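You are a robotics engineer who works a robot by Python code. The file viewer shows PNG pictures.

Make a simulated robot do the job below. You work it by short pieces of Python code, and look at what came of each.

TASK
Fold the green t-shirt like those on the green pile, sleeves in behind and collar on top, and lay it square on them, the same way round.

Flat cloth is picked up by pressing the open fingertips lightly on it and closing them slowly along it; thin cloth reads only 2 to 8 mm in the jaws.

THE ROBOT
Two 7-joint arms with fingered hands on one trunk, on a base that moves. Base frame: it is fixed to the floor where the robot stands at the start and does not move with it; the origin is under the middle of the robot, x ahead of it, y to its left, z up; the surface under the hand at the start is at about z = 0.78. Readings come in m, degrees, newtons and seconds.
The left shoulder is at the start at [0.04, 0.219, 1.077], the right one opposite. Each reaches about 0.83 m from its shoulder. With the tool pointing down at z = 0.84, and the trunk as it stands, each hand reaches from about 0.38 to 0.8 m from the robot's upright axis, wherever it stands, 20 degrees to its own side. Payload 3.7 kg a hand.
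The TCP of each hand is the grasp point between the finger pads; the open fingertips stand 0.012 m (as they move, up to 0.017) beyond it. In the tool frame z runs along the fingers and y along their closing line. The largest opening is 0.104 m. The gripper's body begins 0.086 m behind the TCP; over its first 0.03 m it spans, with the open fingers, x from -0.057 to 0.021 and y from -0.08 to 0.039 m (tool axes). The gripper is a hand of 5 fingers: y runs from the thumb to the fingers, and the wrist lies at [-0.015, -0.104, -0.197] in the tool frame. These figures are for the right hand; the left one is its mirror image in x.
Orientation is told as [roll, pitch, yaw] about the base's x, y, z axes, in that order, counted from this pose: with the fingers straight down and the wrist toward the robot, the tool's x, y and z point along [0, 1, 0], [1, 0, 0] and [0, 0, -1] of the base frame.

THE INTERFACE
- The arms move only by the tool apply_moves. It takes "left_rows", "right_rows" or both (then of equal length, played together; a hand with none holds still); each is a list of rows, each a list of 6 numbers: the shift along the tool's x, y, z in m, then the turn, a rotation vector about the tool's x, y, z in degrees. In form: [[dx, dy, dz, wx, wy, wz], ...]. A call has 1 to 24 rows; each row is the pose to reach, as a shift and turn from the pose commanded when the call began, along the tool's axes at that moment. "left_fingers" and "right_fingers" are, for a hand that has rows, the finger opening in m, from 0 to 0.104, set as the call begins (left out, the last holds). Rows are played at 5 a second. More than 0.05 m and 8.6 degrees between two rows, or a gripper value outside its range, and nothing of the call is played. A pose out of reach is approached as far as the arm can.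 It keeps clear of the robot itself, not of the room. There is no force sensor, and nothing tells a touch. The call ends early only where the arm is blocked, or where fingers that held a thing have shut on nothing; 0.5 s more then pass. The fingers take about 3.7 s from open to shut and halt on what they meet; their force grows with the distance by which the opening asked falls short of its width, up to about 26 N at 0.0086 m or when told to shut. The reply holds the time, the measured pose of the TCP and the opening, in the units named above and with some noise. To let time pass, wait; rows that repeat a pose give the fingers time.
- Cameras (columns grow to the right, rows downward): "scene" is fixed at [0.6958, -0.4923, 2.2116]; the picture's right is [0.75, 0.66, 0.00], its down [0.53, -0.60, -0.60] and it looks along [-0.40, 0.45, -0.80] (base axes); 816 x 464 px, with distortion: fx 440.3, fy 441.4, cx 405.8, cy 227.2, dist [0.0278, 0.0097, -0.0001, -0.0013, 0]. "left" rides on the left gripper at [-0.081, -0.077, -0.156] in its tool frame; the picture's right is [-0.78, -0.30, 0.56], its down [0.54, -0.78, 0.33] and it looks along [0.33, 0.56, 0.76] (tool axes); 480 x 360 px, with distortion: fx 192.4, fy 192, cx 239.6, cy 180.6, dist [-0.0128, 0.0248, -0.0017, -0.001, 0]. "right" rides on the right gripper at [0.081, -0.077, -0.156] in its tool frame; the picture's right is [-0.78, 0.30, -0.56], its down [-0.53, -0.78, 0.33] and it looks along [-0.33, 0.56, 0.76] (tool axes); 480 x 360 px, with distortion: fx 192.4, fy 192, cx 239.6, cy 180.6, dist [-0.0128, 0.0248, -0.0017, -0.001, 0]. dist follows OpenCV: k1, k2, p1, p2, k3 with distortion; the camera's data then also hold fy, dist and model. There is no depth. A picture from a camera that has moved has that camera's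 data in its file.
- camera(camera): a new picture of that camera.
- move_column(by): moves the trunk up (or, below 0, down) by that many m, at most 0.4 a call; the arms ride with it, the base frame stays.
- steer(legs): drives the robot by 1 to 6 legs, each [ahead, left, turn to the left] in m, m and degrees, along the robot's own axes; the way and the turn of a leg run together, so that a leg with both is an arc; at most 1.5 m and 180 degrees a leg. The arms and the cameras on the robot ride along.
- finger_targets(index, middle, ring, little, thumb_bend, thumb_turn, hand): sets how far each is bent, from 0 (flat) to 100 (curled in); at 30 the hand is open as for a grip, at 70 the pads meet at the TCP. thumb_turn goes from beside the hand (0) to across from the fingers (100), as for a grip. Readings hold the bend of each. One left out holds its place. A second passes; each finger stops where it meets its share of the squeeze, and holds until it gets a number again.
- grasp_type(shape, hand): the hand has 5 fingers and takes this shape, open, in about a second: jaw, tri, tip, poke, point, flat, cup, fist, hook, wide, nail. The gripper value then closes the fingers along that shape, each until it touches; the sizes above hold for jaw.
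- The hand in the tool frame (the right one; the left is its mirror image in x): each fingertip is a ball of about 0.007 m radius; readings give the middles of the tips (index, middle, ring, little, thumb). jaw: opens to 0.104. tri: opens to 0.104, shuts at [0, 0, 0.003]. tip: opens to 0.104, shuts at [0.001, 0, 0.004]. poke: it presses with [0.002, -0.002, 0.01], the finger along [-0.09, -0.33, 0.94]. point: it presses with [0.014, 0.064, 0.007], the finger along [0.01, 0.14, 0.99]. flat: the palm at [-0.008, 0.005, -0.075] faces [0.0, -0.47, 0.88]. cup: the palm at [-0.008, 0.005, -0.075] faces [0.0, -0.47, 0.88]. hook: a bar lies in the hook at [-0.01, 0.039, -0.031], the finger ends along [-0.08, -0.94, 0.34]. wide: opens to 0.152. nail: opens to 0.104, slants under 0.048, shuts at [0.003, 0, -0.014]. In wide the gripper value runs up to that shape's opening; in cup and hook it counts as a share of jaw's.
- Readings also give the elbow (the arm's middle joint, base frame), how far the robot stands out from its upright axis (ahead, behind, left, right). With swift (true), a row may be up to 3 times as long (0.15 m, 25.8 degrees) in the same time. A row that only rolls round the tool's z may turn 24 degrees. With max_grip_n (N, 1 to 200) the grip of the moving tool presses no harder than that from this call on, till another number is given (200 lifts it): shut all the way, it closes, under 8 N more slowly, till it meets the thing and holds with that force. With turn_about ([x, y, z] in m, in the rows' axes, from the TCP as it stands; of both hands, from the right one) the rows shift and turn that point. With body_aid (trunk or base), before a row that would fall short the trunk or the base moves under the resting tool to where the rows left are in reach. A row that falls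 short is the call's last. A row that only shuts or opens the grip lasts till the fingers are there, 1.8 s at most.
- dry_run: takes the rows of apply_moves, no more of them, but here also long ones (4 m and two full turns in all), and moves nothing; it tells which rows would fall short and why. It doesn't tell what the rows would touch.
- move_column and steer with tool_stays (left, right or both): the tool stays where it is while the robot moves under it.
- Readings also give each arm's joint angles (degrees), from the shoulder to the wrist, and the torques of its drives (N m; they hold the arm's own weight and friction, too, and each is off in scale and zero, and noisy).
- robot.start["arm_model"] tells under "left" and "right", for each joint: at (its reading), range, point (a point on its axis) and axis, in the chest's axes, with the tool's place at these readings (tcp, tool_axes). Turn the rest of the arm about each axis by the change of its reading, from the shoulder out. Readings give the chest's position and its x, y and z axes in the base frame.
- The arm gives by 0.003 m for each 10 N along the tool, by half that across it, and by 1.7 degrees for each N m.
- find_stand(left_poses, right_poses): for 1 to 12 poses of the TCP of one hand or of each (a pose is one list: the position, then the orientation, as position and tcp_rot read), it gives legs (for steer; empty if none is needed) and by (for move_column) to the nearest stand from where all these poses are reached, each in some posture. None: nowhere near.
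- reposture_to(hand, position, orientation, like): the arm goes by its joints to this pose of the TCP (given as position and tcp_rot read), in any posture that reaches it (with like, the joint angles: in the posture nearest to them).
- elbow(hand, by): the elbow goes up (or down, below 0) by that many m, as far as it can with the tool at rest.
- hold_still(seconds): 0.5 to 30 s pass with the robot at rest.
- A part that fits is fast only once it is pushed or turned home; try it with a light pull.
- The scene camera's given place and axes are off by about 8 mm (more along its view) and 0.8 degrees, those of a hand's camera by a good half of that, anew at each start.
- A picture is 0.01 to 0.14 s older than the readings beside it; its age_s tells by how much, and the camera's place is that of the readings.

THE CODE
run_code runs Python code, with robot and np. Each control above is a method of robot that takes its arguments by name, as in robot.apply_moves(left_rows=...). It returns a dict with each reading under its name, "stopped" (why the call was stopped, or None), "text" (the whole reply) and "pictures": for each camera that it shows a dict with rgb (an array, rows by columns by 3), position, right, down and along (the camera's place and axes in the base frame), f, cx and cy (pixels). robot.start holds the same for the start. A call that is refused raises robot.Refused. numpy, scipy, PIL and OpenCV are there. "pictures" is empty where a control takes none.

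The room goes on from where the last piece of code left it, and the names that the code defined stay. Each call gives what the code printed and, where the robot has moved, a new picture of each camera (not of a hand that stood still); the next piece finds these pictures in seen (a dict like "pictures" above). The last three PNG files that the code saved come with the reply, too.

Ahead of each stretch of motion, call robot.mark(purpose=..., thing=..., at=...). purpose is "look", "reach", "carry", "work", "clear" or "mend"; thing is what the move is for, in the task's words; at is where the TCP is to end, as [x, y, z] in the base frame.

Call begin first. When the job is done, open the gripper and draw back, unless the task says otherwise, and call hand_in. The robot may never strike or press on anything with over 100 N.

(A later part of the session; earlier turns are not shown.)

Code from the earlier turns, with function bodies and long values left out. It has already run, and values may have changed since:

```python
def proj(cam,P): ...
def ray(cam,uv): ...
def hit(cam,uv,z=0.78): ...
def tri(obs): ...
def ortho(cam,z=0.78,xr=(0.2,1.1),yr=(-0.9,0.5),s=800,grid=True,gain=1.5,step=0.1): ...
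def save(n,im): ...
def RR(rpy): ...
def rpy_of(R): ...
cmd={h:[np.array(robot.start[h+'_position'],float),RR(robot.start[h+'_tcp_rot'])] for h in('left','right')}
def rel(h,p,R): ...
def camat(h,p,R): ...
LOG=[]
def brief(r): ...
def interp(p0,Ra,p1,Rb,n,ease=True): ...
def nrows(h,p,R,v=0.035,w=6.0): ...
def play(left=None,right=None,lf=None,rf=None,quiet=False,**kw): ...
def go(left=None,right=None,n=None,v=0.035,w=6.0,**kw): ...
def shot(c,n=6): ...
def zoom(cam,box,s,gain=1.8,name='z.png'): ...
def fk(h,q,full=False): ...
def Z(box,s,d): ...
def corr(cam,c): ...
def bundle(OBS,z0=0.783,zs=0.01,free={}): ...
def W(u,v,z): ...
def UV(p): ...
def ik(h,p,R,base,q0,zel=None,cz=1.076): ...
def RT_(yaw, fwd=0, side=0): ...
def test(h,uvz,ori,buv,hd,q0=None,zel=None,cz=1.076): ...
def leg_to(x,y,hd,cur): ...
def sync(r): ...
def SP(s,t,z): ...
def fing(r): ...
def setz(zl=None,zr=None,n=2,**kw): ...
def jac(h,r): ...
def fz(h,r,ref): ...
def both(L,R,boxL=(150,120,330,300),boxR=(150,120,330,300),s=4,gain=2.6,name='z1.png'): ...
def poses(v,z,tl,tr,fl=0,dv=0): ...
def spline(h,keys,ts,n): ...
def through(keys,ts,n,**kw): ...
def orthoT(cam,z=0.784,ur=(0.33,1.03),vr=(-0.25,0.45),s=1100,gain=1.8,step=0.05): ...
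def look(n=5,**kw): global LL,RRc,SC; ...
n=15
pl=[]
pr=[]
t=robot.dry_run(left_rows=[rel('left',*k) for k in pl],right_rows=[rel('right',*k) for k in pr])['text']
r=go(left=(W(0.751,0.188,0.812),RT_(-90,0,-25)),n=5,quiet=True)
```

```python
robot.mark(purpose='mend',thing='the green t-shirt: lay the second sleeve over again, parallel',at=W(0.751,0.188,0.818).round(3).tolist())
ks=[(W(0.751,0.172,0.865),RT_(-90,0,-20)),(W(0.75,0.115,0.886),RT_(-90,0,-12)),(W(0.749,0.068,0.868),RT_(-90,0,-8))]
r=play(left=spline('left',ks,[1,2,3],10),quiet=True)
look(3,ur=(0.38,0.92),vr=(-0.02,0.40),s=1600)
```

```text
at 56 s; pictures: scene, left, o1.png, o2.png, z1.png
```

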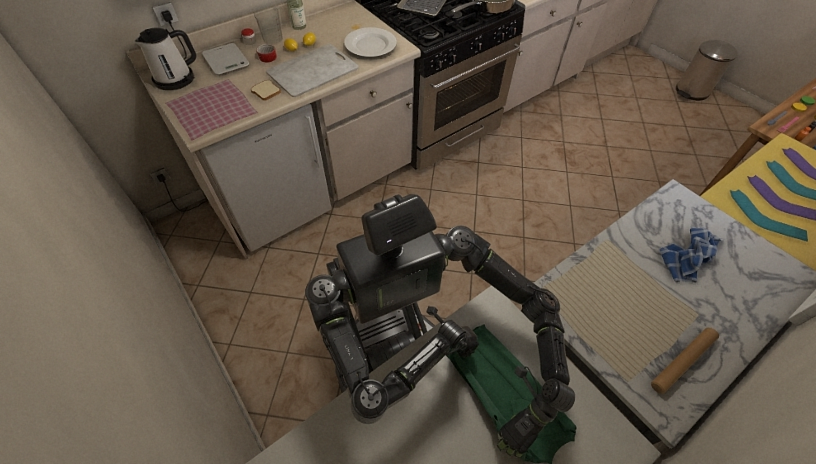

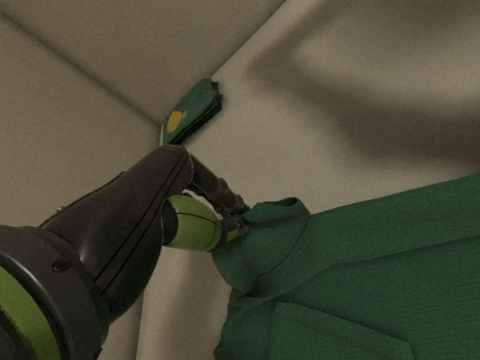

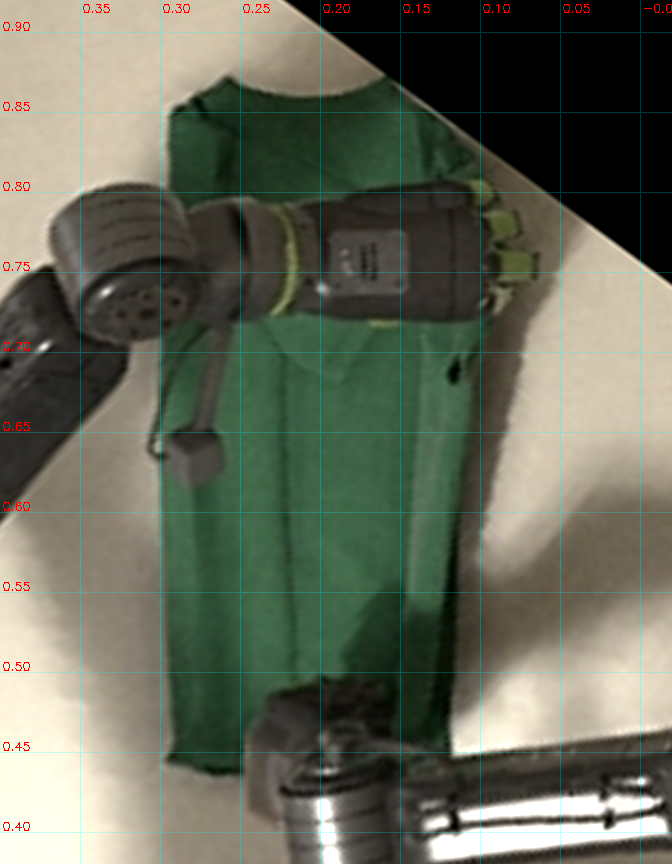

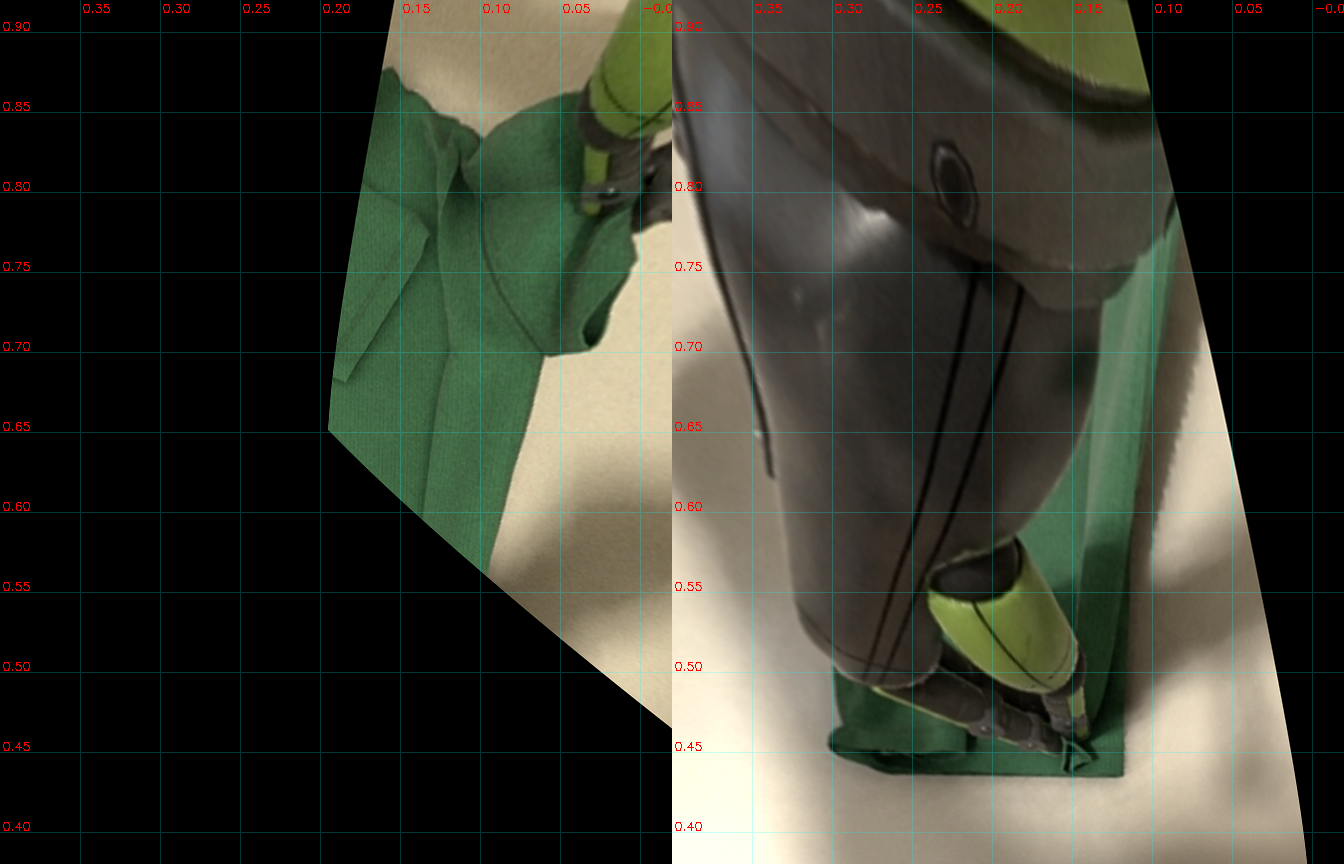

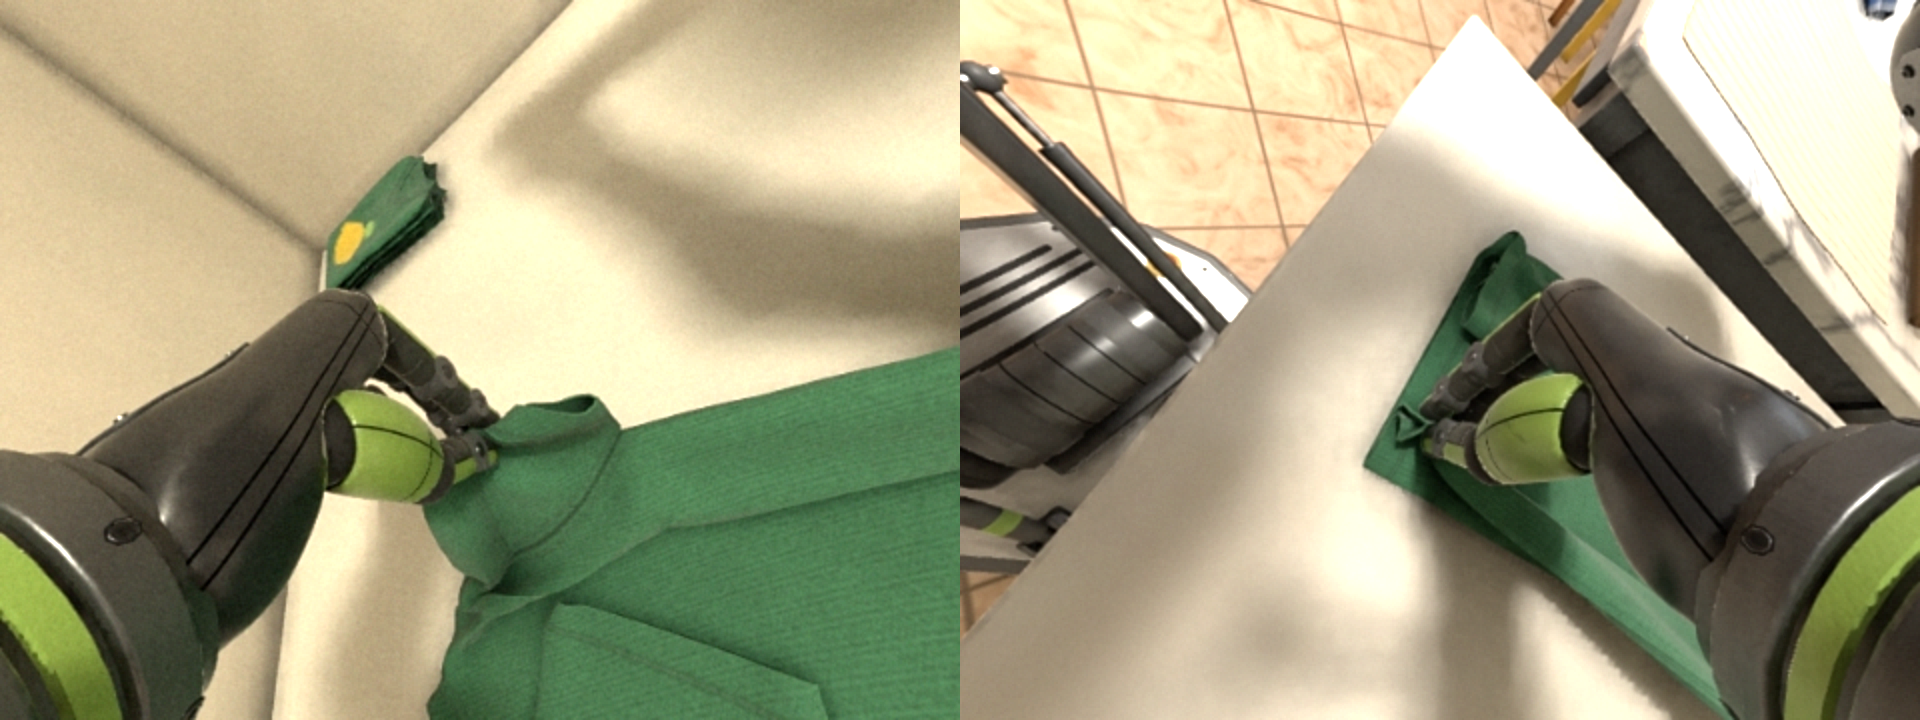

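```python
ks=[(W(0.747,0.11,0.870),RT_(-90,0,-14)),(W(0.746,0.155,0.853),RT_(-90,0,-21)),(W(0.746,0.188,0.818),RT_(-90,0,-27))]
r=play(left=spline('left',ks,[1,2,3],10),quiet=True)
look(4,ur=(0.38,0.92),vr=(-0.02,0.40),s=1600)
```

```text
at 59 s; pictures: scene, left, o1.png, o2.png, z1.png
```

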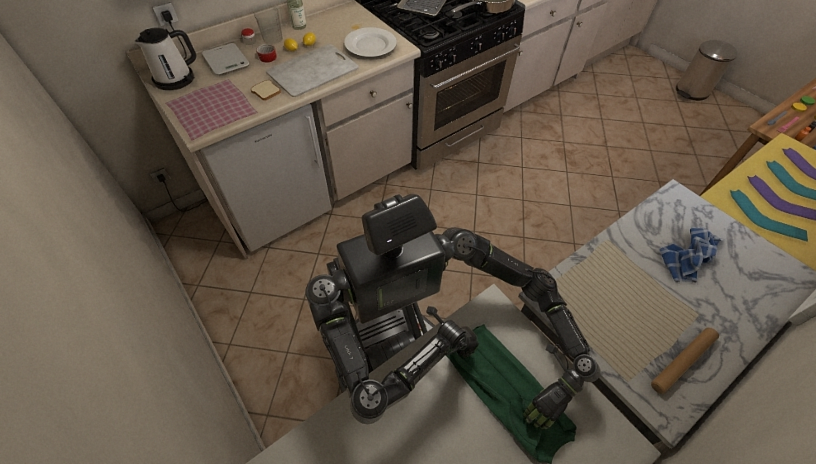

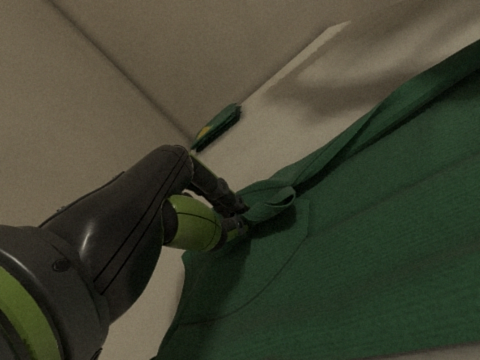

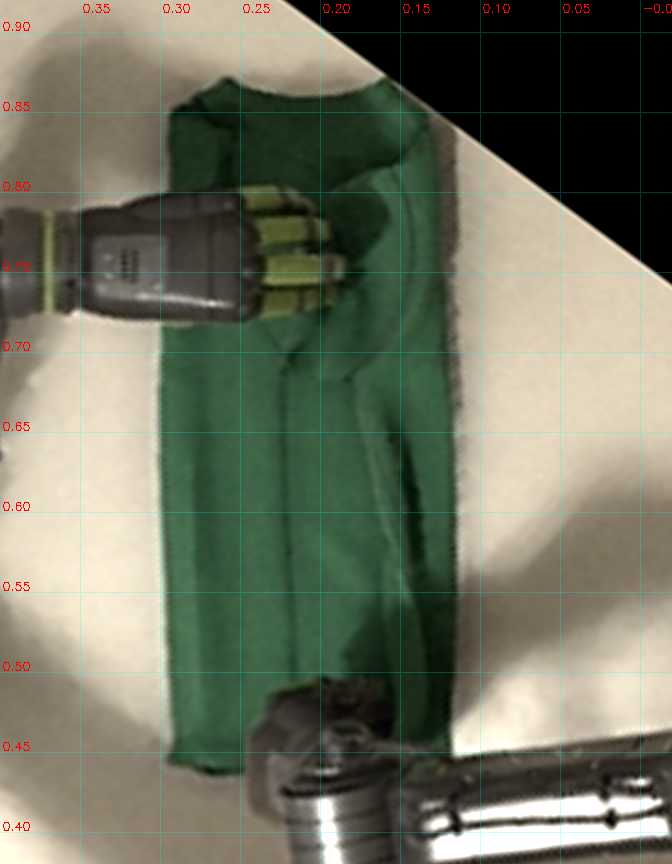

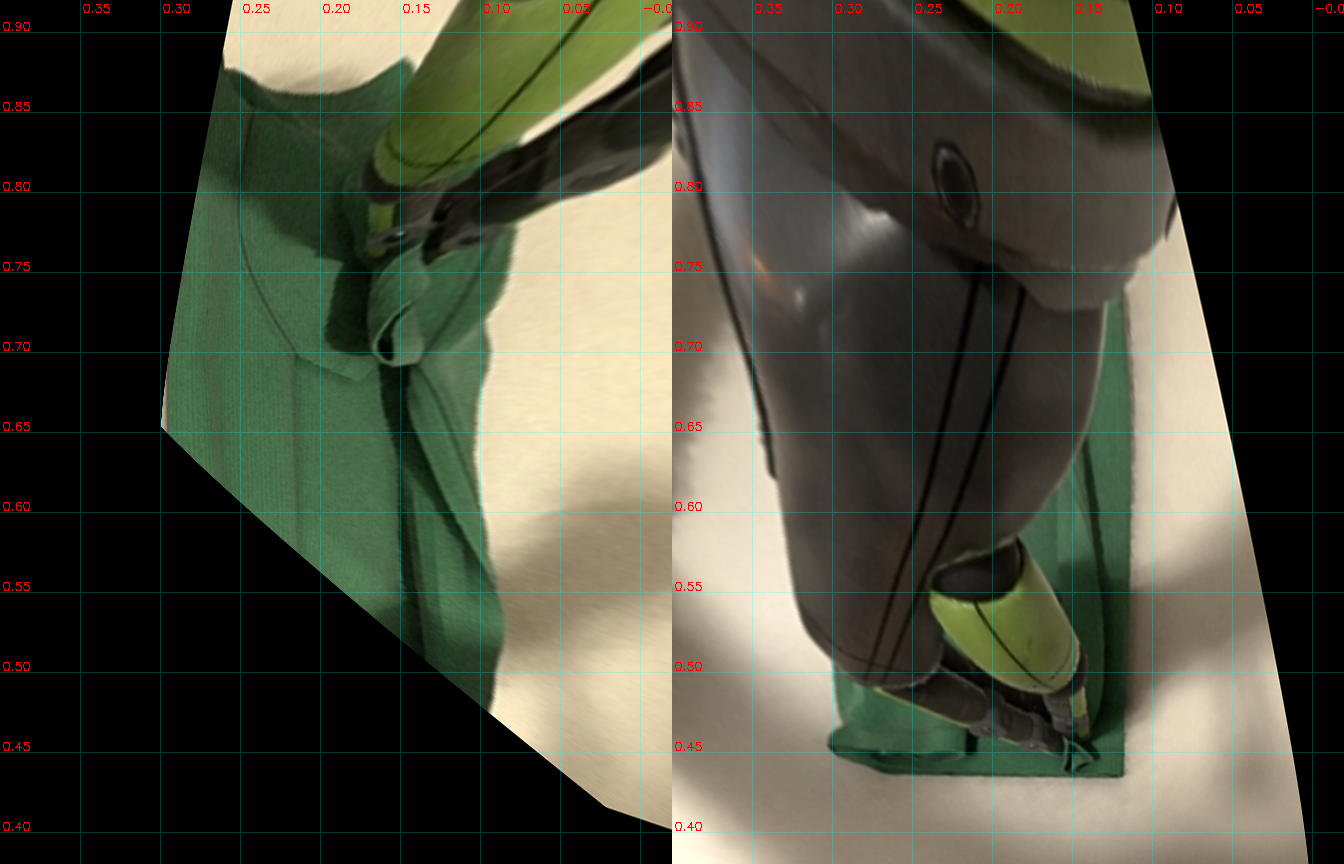

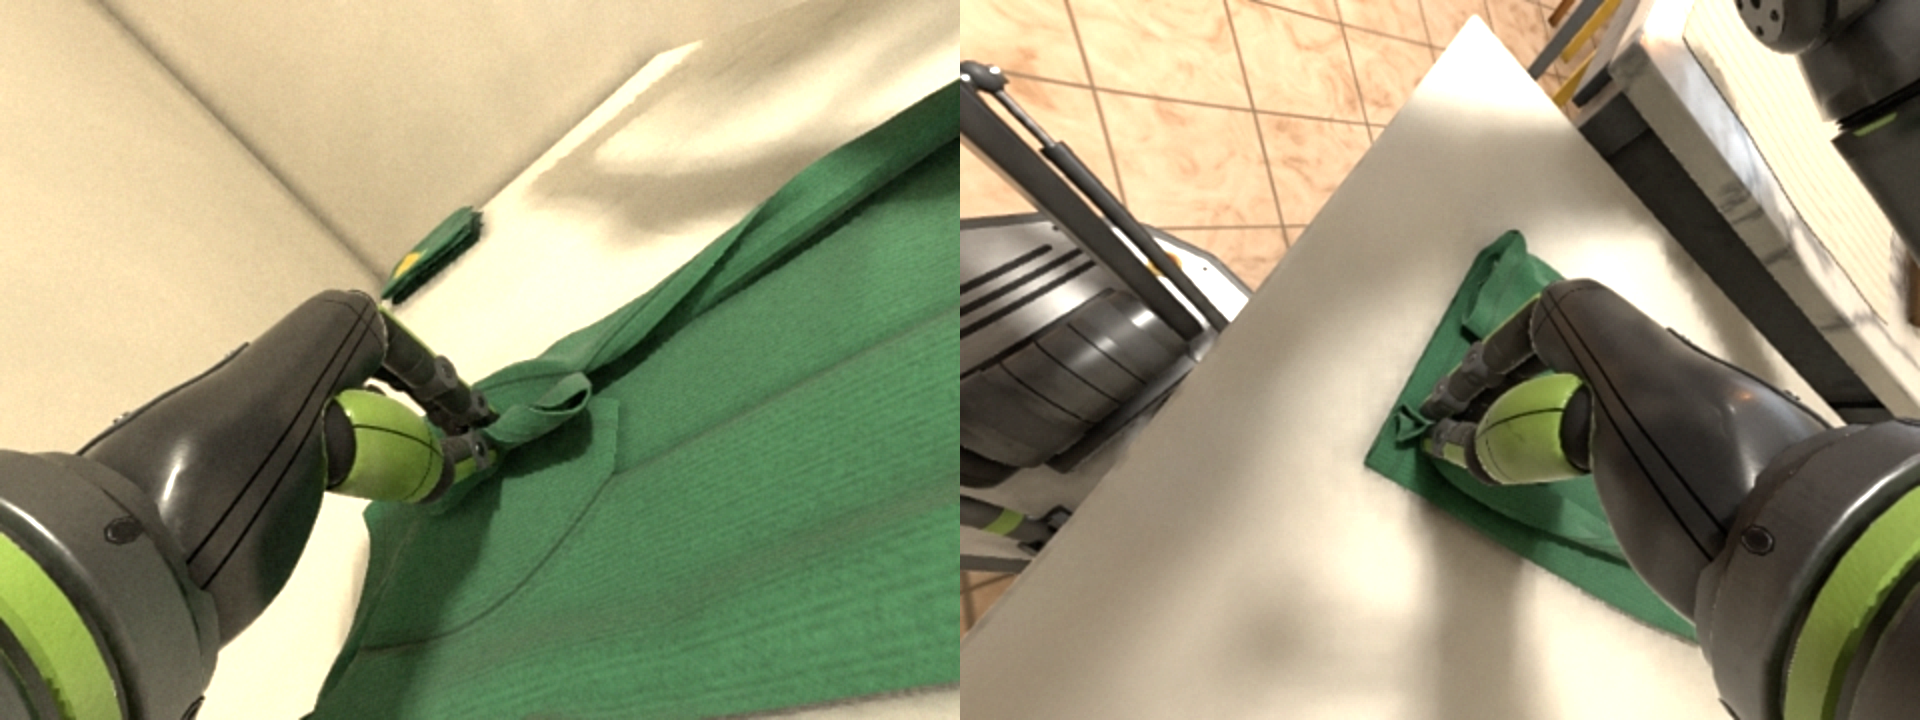

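```python
robot.mark(purpose='clear',thing='the green t-shirt',at=W(0.74,0.27,0.88).round(3).tolist())
def kk(vl,zl,tl,vr,zr,tr,ul=0.744,ur=0.456): return ((W(ul,vl,zl),RT_(-90,0,tl)),(W(ur,vr,zr),RT_(90,0,tr)))
keys=[kk(0.191,0.813,-27,0.154,0.806,-14),kk(0.21,0.811,-25,0.172,0.804,-12),kk(0.25,0.811,-18,0.205,0.805,-8),kk(0.275,0.825,-10,0.222,0.82,-3),kk(0.27,0.88,-5,0.21,0.875,0,ul=0.735)]
r=through(keys,[3.5,6.5,10,12.5,16],16,lf=0.04,rf=0.04)
look(5,ur=(0.38,0.92),vr=(-0.02,0.40),s=1600)
```

```text
t=62.4 stopped=None
 left: p=[0.7745, 0.1116, 0.881] rot=[0.1, -4.9, -101.9] w=0.0407 elbow=[0.5791, 0.3899, 0.999] q=[61.1, 56.8, -46.1, 80.2, 107.5, -84.4, -59.5]
 right: p=[0.4899, 0.1106, 0.8757] rot=[0.0, 0.2, 78.2] w=0.0402 elbow=[0.435, -0.284, 1.0461] q=[84.2, -0.4, -85.9, 109.2, 81.1, -59.1, 7.7]
 base=[0.191, 0.0433, -24.3] chest=[0.1944, 0.0435, 1.0762] out=[0.57, 0.39, 0.55, 0.27]
at 62 s; pictures: scene, right, left, o1.png, o2.png, z1.png
```

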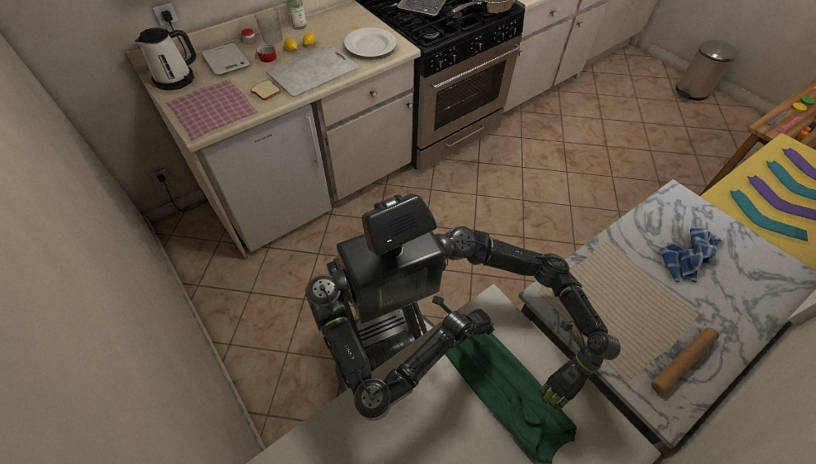

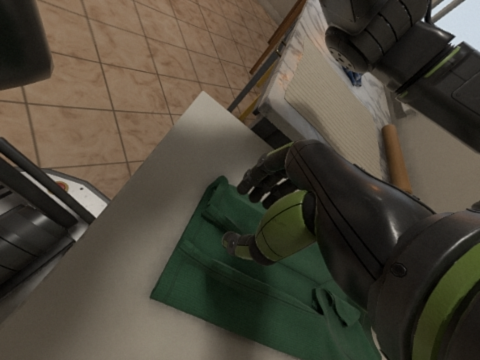

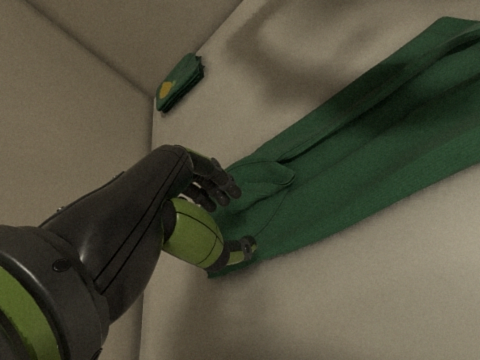

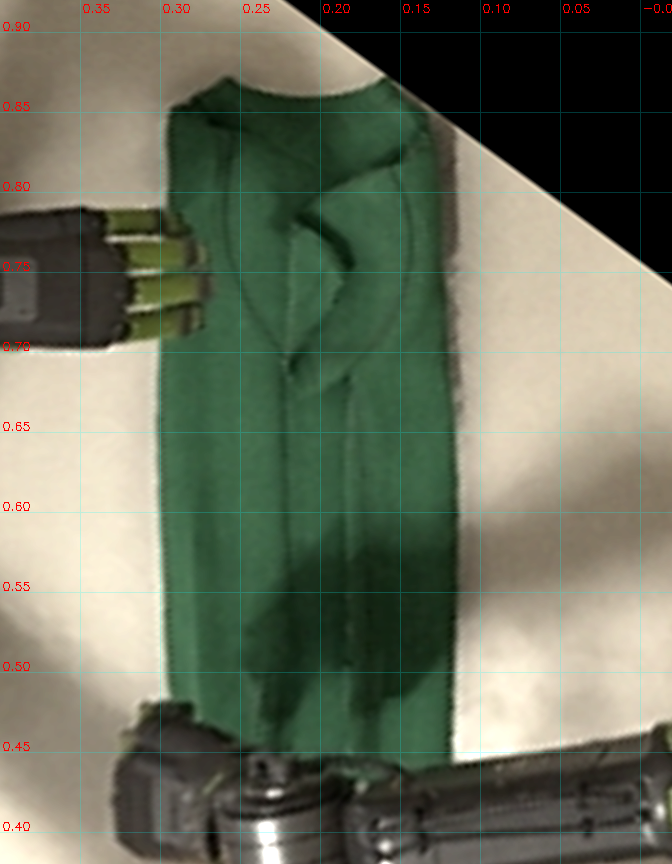

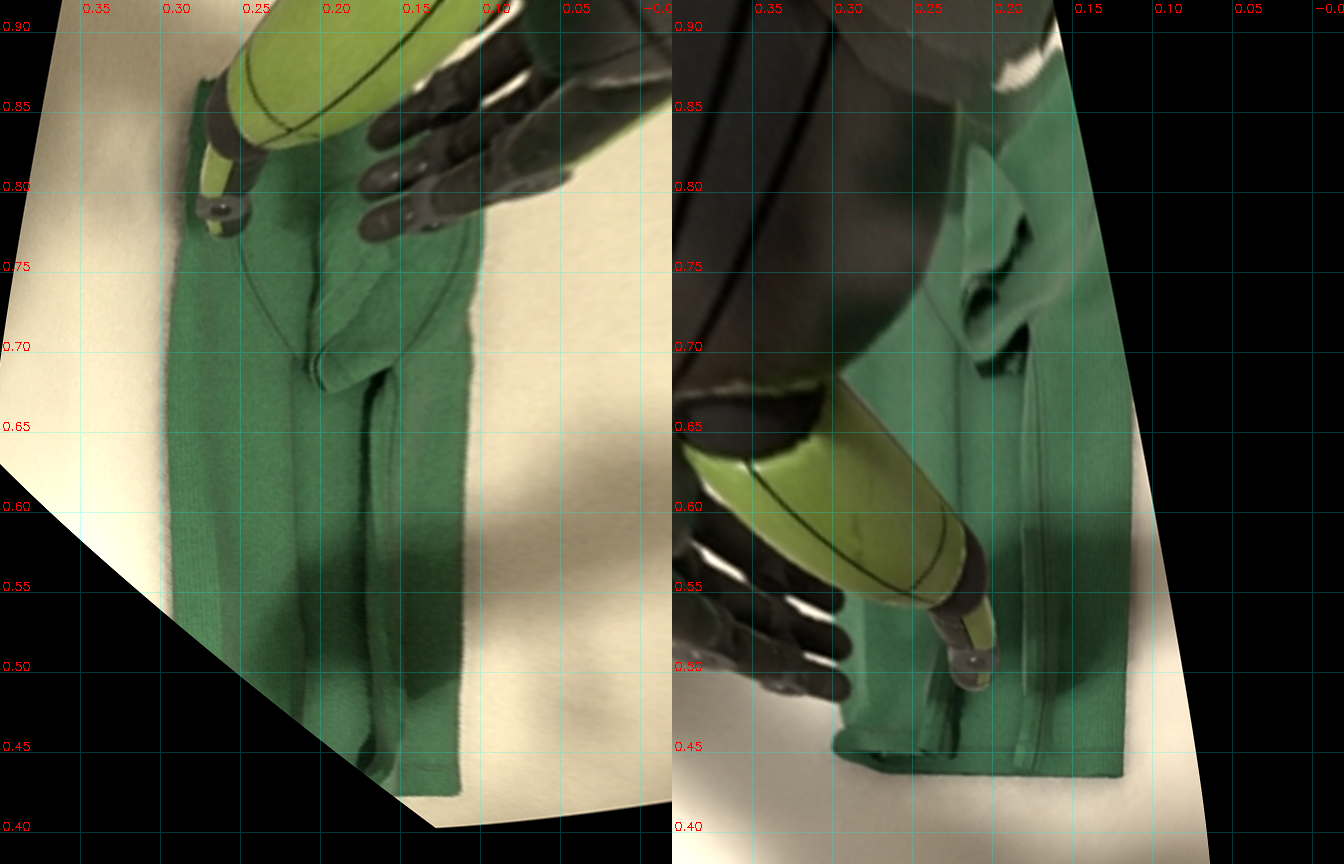

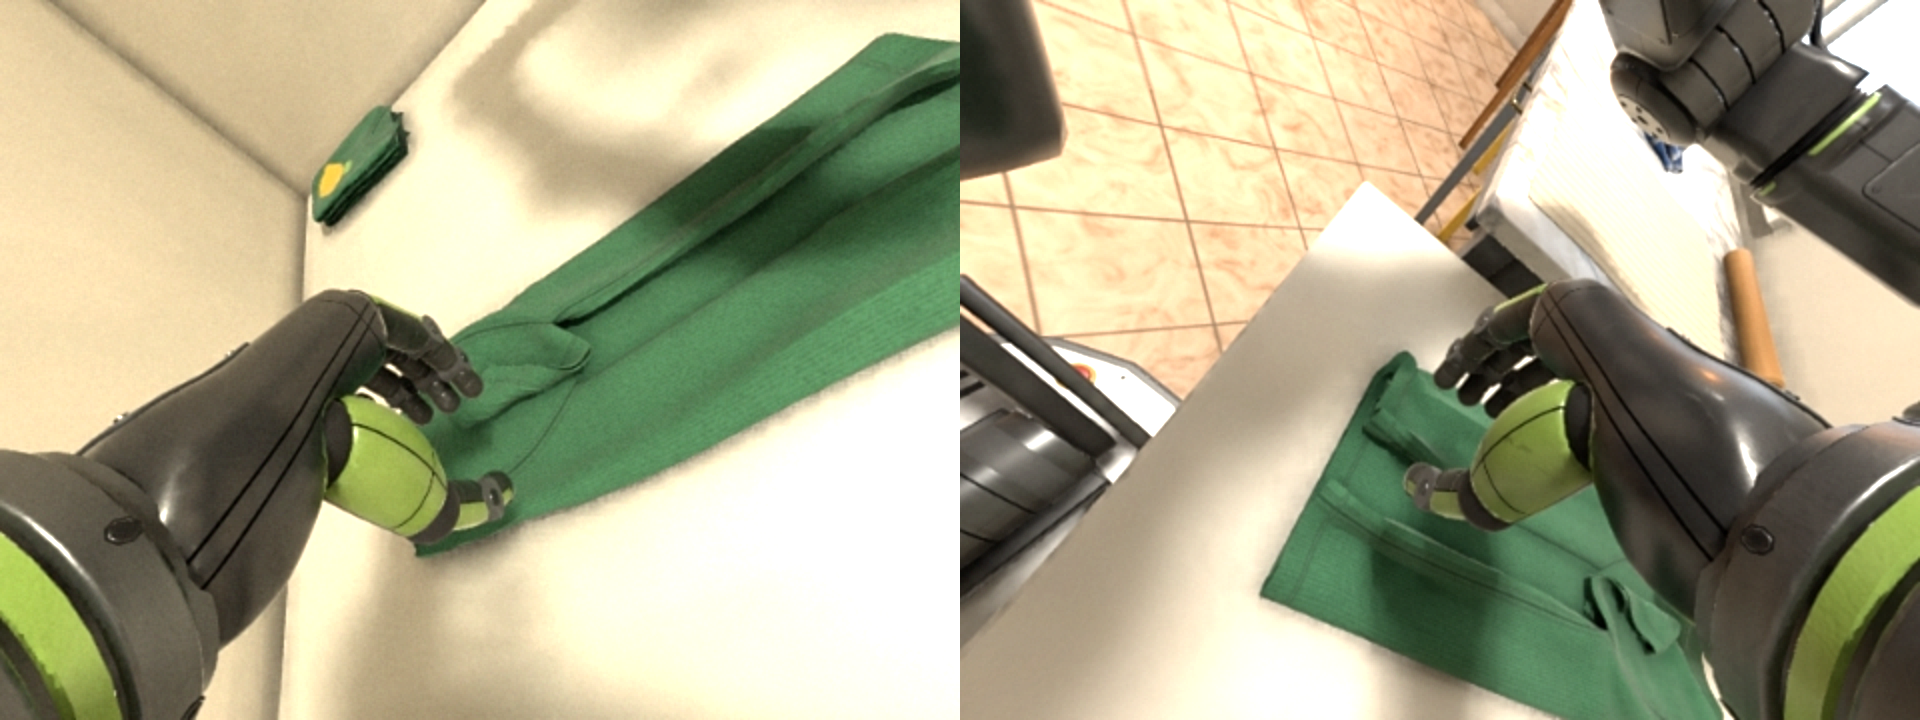

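```python
robot.mark(purpose='work',thing='the green t-shirt: smooth the sleeve tip',at=W(0.747,0.28,0.816).round(3).tolist())
ks=[(W(0.745,0.21,0.85),RT_(-90,0,10)),(W(0.747,0.197,0.818),RT_(-90,0,15)),(W(0.747,0.225,0.816),RT_(-90,0,15)),(W(0.747,0.275,0.815),RT_(-90,0,15)),(W(0.735,0.29,0.85),RT_(-88,0,8)),(W(0.69,0.30,0.90),RT_(-75,0,0))]
r=play(left=spline('left',ks,[3,6,8.5,12,14.5,18],18),quiet=True)
look(5,ur=(0.38,0.92),vr=(-0.02,0.40),s=1600)
```

```text
at 66 s; pictures: scene, left, o1.png, o2.png, z1.png
```

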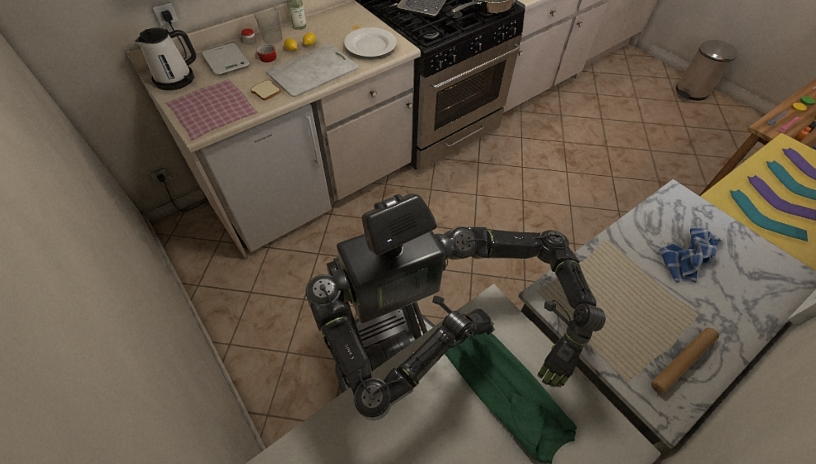

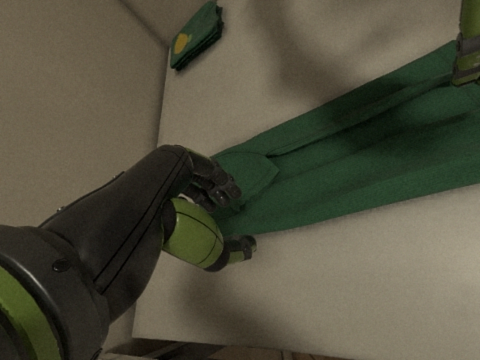

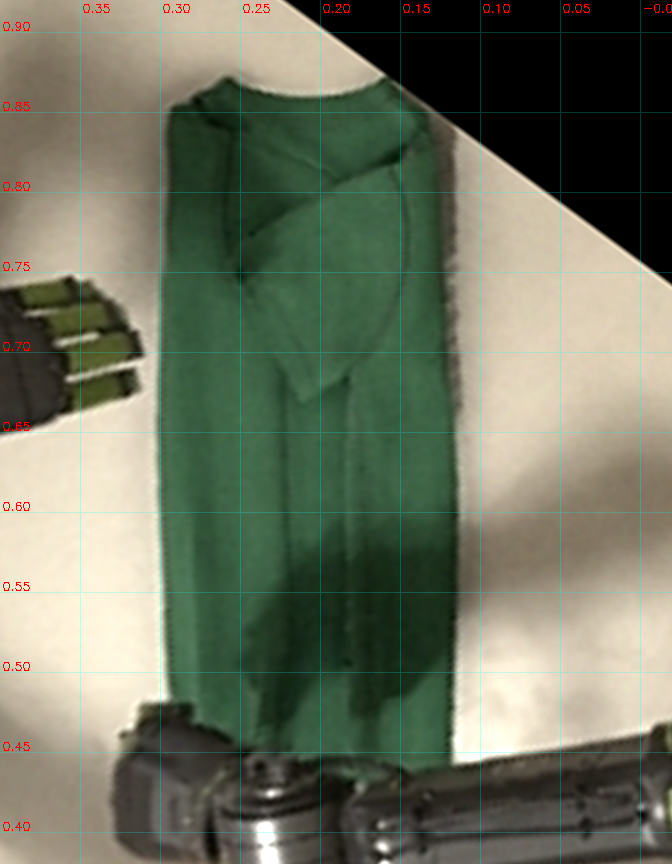

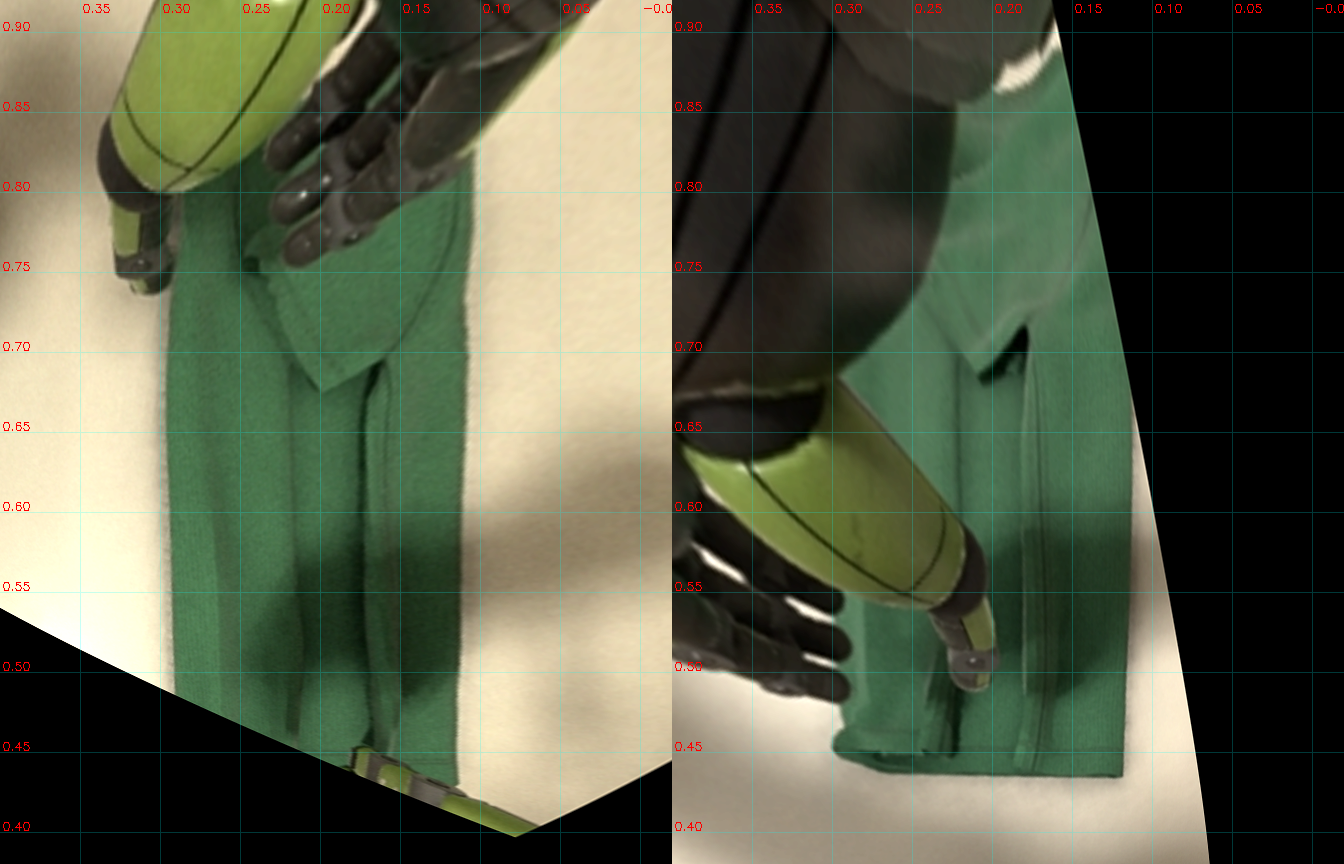

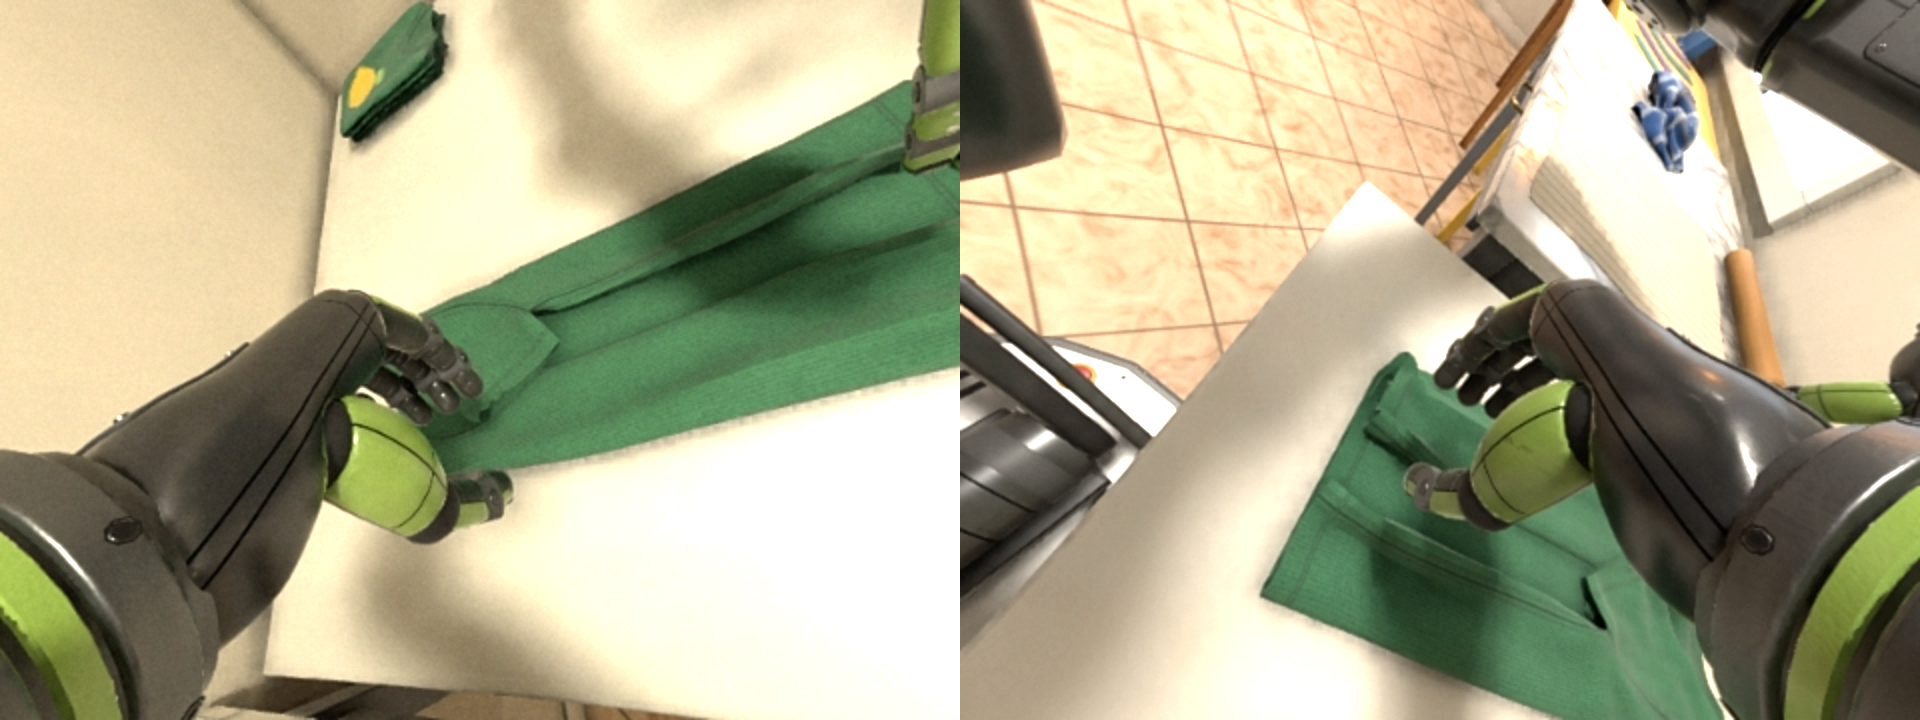

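```python
last=LOG[-1]
for buv,hd in[((0.135,0.16),2),((0.125,0.17),2)]:
    print(buv,hd)
    b=W(*buv,0); base=(b[0],b[1],hd-12)
    for h,sg,v in(('left',-1,0.267),('right',1,0.147)):
        q=np.array(last[h+'_joint angles'])
        for (u,z,ori) in[(0.457,0.795,(sg*20,4,sg*8)),(0.62,0.95,(sg*18,10,sg*10)),(0.81,0.815,(sg*15,0,sg*12)),(0.845,0.797,(sg*10,0,sg*14)),(0.70,1.06,(sg*10,40,sg*15))]:
            q,e,pts=ik(h,W(u,v,z),RT_(*ori),base,q,zel=None); print(' ',h,u,z,round(e,3),q.round(0),'elb',UV(pts[3]).round(2),'wr',UV(pts[5]).round(2),'cam',UV(camat(h,W(u,v,z),RT_(*ori))['position']).round(3))
```

```text
(0.135, 0.16) 2
  left 0.457 0.795 0.017 [  -1.    1.  -13.  142.   13. -101.    0.] elb [0.18 0.38 0.76] wr [0.38 0.34 0.97] cam [0.346 0.239 0.948]
  left 0.62 0.95 0.0 [  40.   -4.   -7.  122.   15. -112.    4.] elb [0.38 0.36 0.85] wr [0.49 0.34 1.12] cam [0.496 0.239 1.093]
  left 0.81 0.815 0.0 [ 54.  -4.  -4.  58.  18. -74.  -6.] elb [0.43 0.37 0.91] wr [0.71 0.35 1.  ] cam [0.714 0.243 0.979]
  left 0.845 0.797 0.0 [ 62.  -5.  -3.  39.  17. -63.  -4.] elb [0.45 0.36 0.94] wr [0.74 0.35 0.98] cam [0.755 0.241 0.963]
  left 0.7 1.06 0.0 [ 43. -10.  -8. 120.  -1. -85.   7.] elb [0.39 0.33 0.86] wr [0.5  0.32 1.14] cam [0.531 0.219 1.136]
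  right 0.457 0.795 0.002 [ 68.  34. -97. 142.  20. -88.  93.] elb [ 0.44 -0.21  0.97] wr [0.35 0.07 0.98] cam [0.346 0.176 0.949]
  right 0.62 0.95 0.0 [ 86.  35. -78. 120.  48. -77.  73.] elb [ 0.46 -0.22  1.06] wr [0.49 0.07 1.12] cam [0.496 0.176 1.093]
  right 0.81 0.815 0.0 [ 75.  16. -76.  59.  61. -50.  35.] elb [ 0.48 -0.12  1.  ] wr [0.71 0.07 1.  ] cam [0.714 0.172 0.98 ]
  right 0.845 0.797 0.0 [ 75.   9. -74.  41.  65. -46.  30.] elb [ 0.49 -0.07  1.  ] wr [0.74 0.07 0.98] cam [0.755 0.174 0.964]
  right 0.7 1.06 0.0 [ 74.  26. -60. 117.  12. -85.  70.] elb [ 0.47 -0.17  1.01] wr [0.5  0.09 1.14] cam [0.531 0.196 1.137]
(0.125, 0.17) 2
  left 0.457 0.795 0.009 [  3.  12. -21. 142.  15. -97.  14.] elb [0.19 0.45 0.77] wr [0.36 0.34 0.98] cam [0.346 0.239 0.948]
  left 0.62 0.95 0.0 [  42.    4.  -15.  119.   22. -107.   14.] elb [0.38 0.41 0.85] wr [0.49 0.34 1.12] cam [0.496 0.239 1.093]
  left 0.81 0.815 0.0 [ 57.  -1. -13.  53.  25. -70.  -2.] elb [0.43 0.39 0.92] wr [0.71 0.35 1.  ] cam [0.714 0.243 0.979]
  left 0.845 0.797 0.0 [ 66.  -3. -12.  31.  25. -58.  -2.] elb [0.45 0.38 0.97] wr [0.74 0.35 0.98] cam [0.755 0.241 0.963]
  left 0.7 1.06 0.0 [ 44.  -5. -12. 117.  -0. -83.  14.] elb [0.39 0.36 0.86] wr [0.5  0.32 1.14] cam [0.531 0.219 1.136]
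  right 0.457 0.795 0.0 [ 50.  36. -79. 142.  17. -90.  76.] elb [ 0.38 -0.21  0.91] wr [0.35 0.07 0.98] cam [0.346 0.176 0.949]
  right 0.62 0.95 0.0 [ 71.  32. -60. 119.  43. -86.  61.] elb [ 0.44 -0.19  1.  ] wr [0.49 0.07 1.12] cam [0.496 0.176 1.093]
  right 0.81 0.815 0.0 [ 69.  13. -60.  55.  53. -56.  27.] elb [ 0.47 -0.09  0.97] wr [0.71 0.07 1.  ] cam [0.714 0.172 0.98 ]
  right 0.845 0.797 0.0 [ 71.   5. -58.  35.  55. -50.  21.] elb [ 0.48 -0.05  0.99] wr [0.74 0.07 0.98] cam [0.755 0.174 0.964]
  right 0.7 1.06 0.0 [ 62.  19. -46. 116.   6. -85.  56.] elb [ 0.45 -0.13  0.95] wr [0.5  0.09 1.14] cam [0.531 0.196 1.137]
at 66 s; pictures: none, as the robot has not moved
```

```python
b=W(0.075,0.14,0); lg=leg_to(b[0],b[1],-12,np.array(LOG[-1]['robot x, y, heading'])); print(lg)
robot.mark(purpose='reach',thing='the green t-shirt: both hem corners',at=W(0.458,0.267,0.83).round(3).tolist())
r=robot.steer(legs=[lg]); LOG.append(r); brief(r); sync(r)
for h in cmd: print(h,UV(cmd[h][0]).round(3),UV(np.array(r[h+'_elbow'])).round(3))
oL=lambda f=4,y=20,s=8: RT_(-y,f,-s); oR=lambda f=4,y=20,s=8: RT_(y,f,s)
n=12
pl=interp(*cmd['left'],W(0.458,0.268,0.835),oL(),n); pr=interp(*cmd['right'],W(0.458,0.146,0.835),oR(),n)
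def dry(pl=None,pr=None):
    a={}
    if pl is not None: a['left_rows']=[rel('left',*k) for k in pl]
    if pr is not None: a['right_rows']=[rel('right',*k) for k in pr]
    t=robot.dry_run(**a)['text']; print(t.split('\n')[0] if t.startswith('every') else t); return t.startswith('every')
dry(pl,pr)
```

```text
[-0.10864704211556643, 0.046675551840508964, 12.3]
t=68.0 stopped=None
 left: p=[0.6124, 0.3454, 0.9018] rot=[0.1, 0.0, -74.6] w=0.0407 elbow=[0.355, 0.594, 1.0258] q=[58.4, 70.8, -45.8, 99.1, 105.1, -76.2, -39.2]
 right: p=[0.38, 0.2536, 0.8755] rot=[-0.1, 0.3, 90.8] w=0.04 elbow=[0.413, -0.1439, 1.0459] q=[84.3, -0.5, -85.9, 109.2, 81.2, -59.2, 7.7]
 base=[0.1068, 0.1208, -11.5] chest=[0.1062, 0.1238, 1.0756] out=[0.52, 0.39, 0.59, 0.27]
left [0.527 0.465 0.902] [0.224 0.655 1.026]
right [0.319 0.327 0.876] [ 0.434 -0.055  1.046]
every row is in reach
at 68 s; pictures: scene, right, left
```

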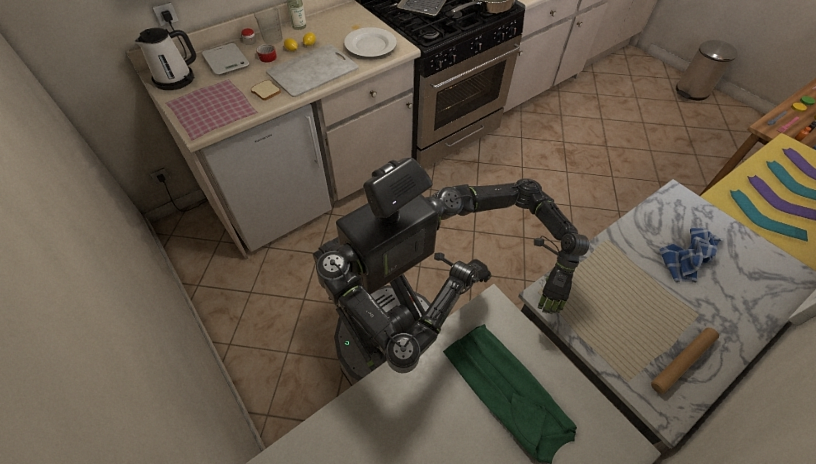

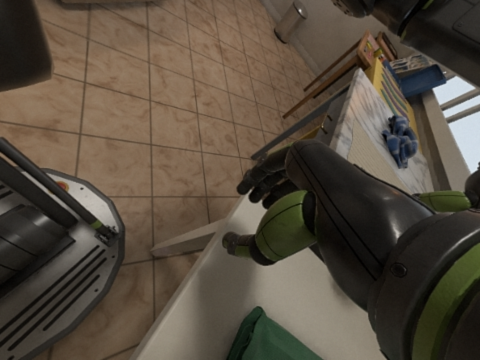

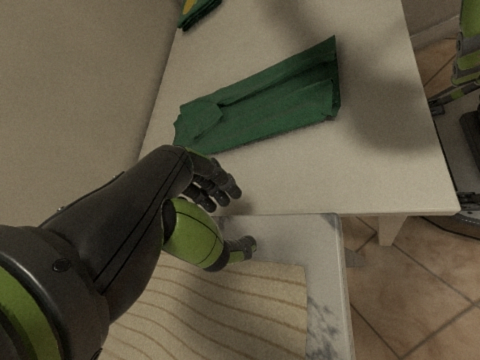

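```python
look(4,ur=(0.38,0.92),vr=(-0.02,0.40),s=1600); SCs,LLs,RRs=SC,LL,RRc
print('leg foot',UV(hit(RRc,(153,253),0)),UV(hit(RRc,(152,245),0)),'base rim',np.linalg.norm((hit(RRc,(124,235),0.2)-np.r_[LOG[-1]['robot x, y, heading'][:2],0])[:2]))
r=play(left=pl,right=pr,lf=0.04,rf=0.04)
o=orthoT(SCs,ur=(0.38,0.92),vr=(-0.02,0.40),s=1600); o3=orthoT(LLs,ur=(0.38,0.92),vr=(-0.02,0.40),s=1600)
look(4,ur=(0.38,0.92),vr=(-0.02,0.40),s=1600); save('o1.png',np.hstack([o,o3]))
```

```text
leg foot [0.39779383 0.38179719 0.        ] [0.36924599 0.4053836  0.        ] base rim 0.2612880599950731
Traceback (most recent call last):
  File "code38", line 4, in <module>
    r=play(left=pl,right=pr,lf=0.04,rf=0.04)
  File "code5", line 25, in play
    r=robot.apply_moves(**a)
Refused: row 6 steps farther than a row can; nothing moved
at 68 s; pictures: scene, o1.png, o2.png, z1.png
```

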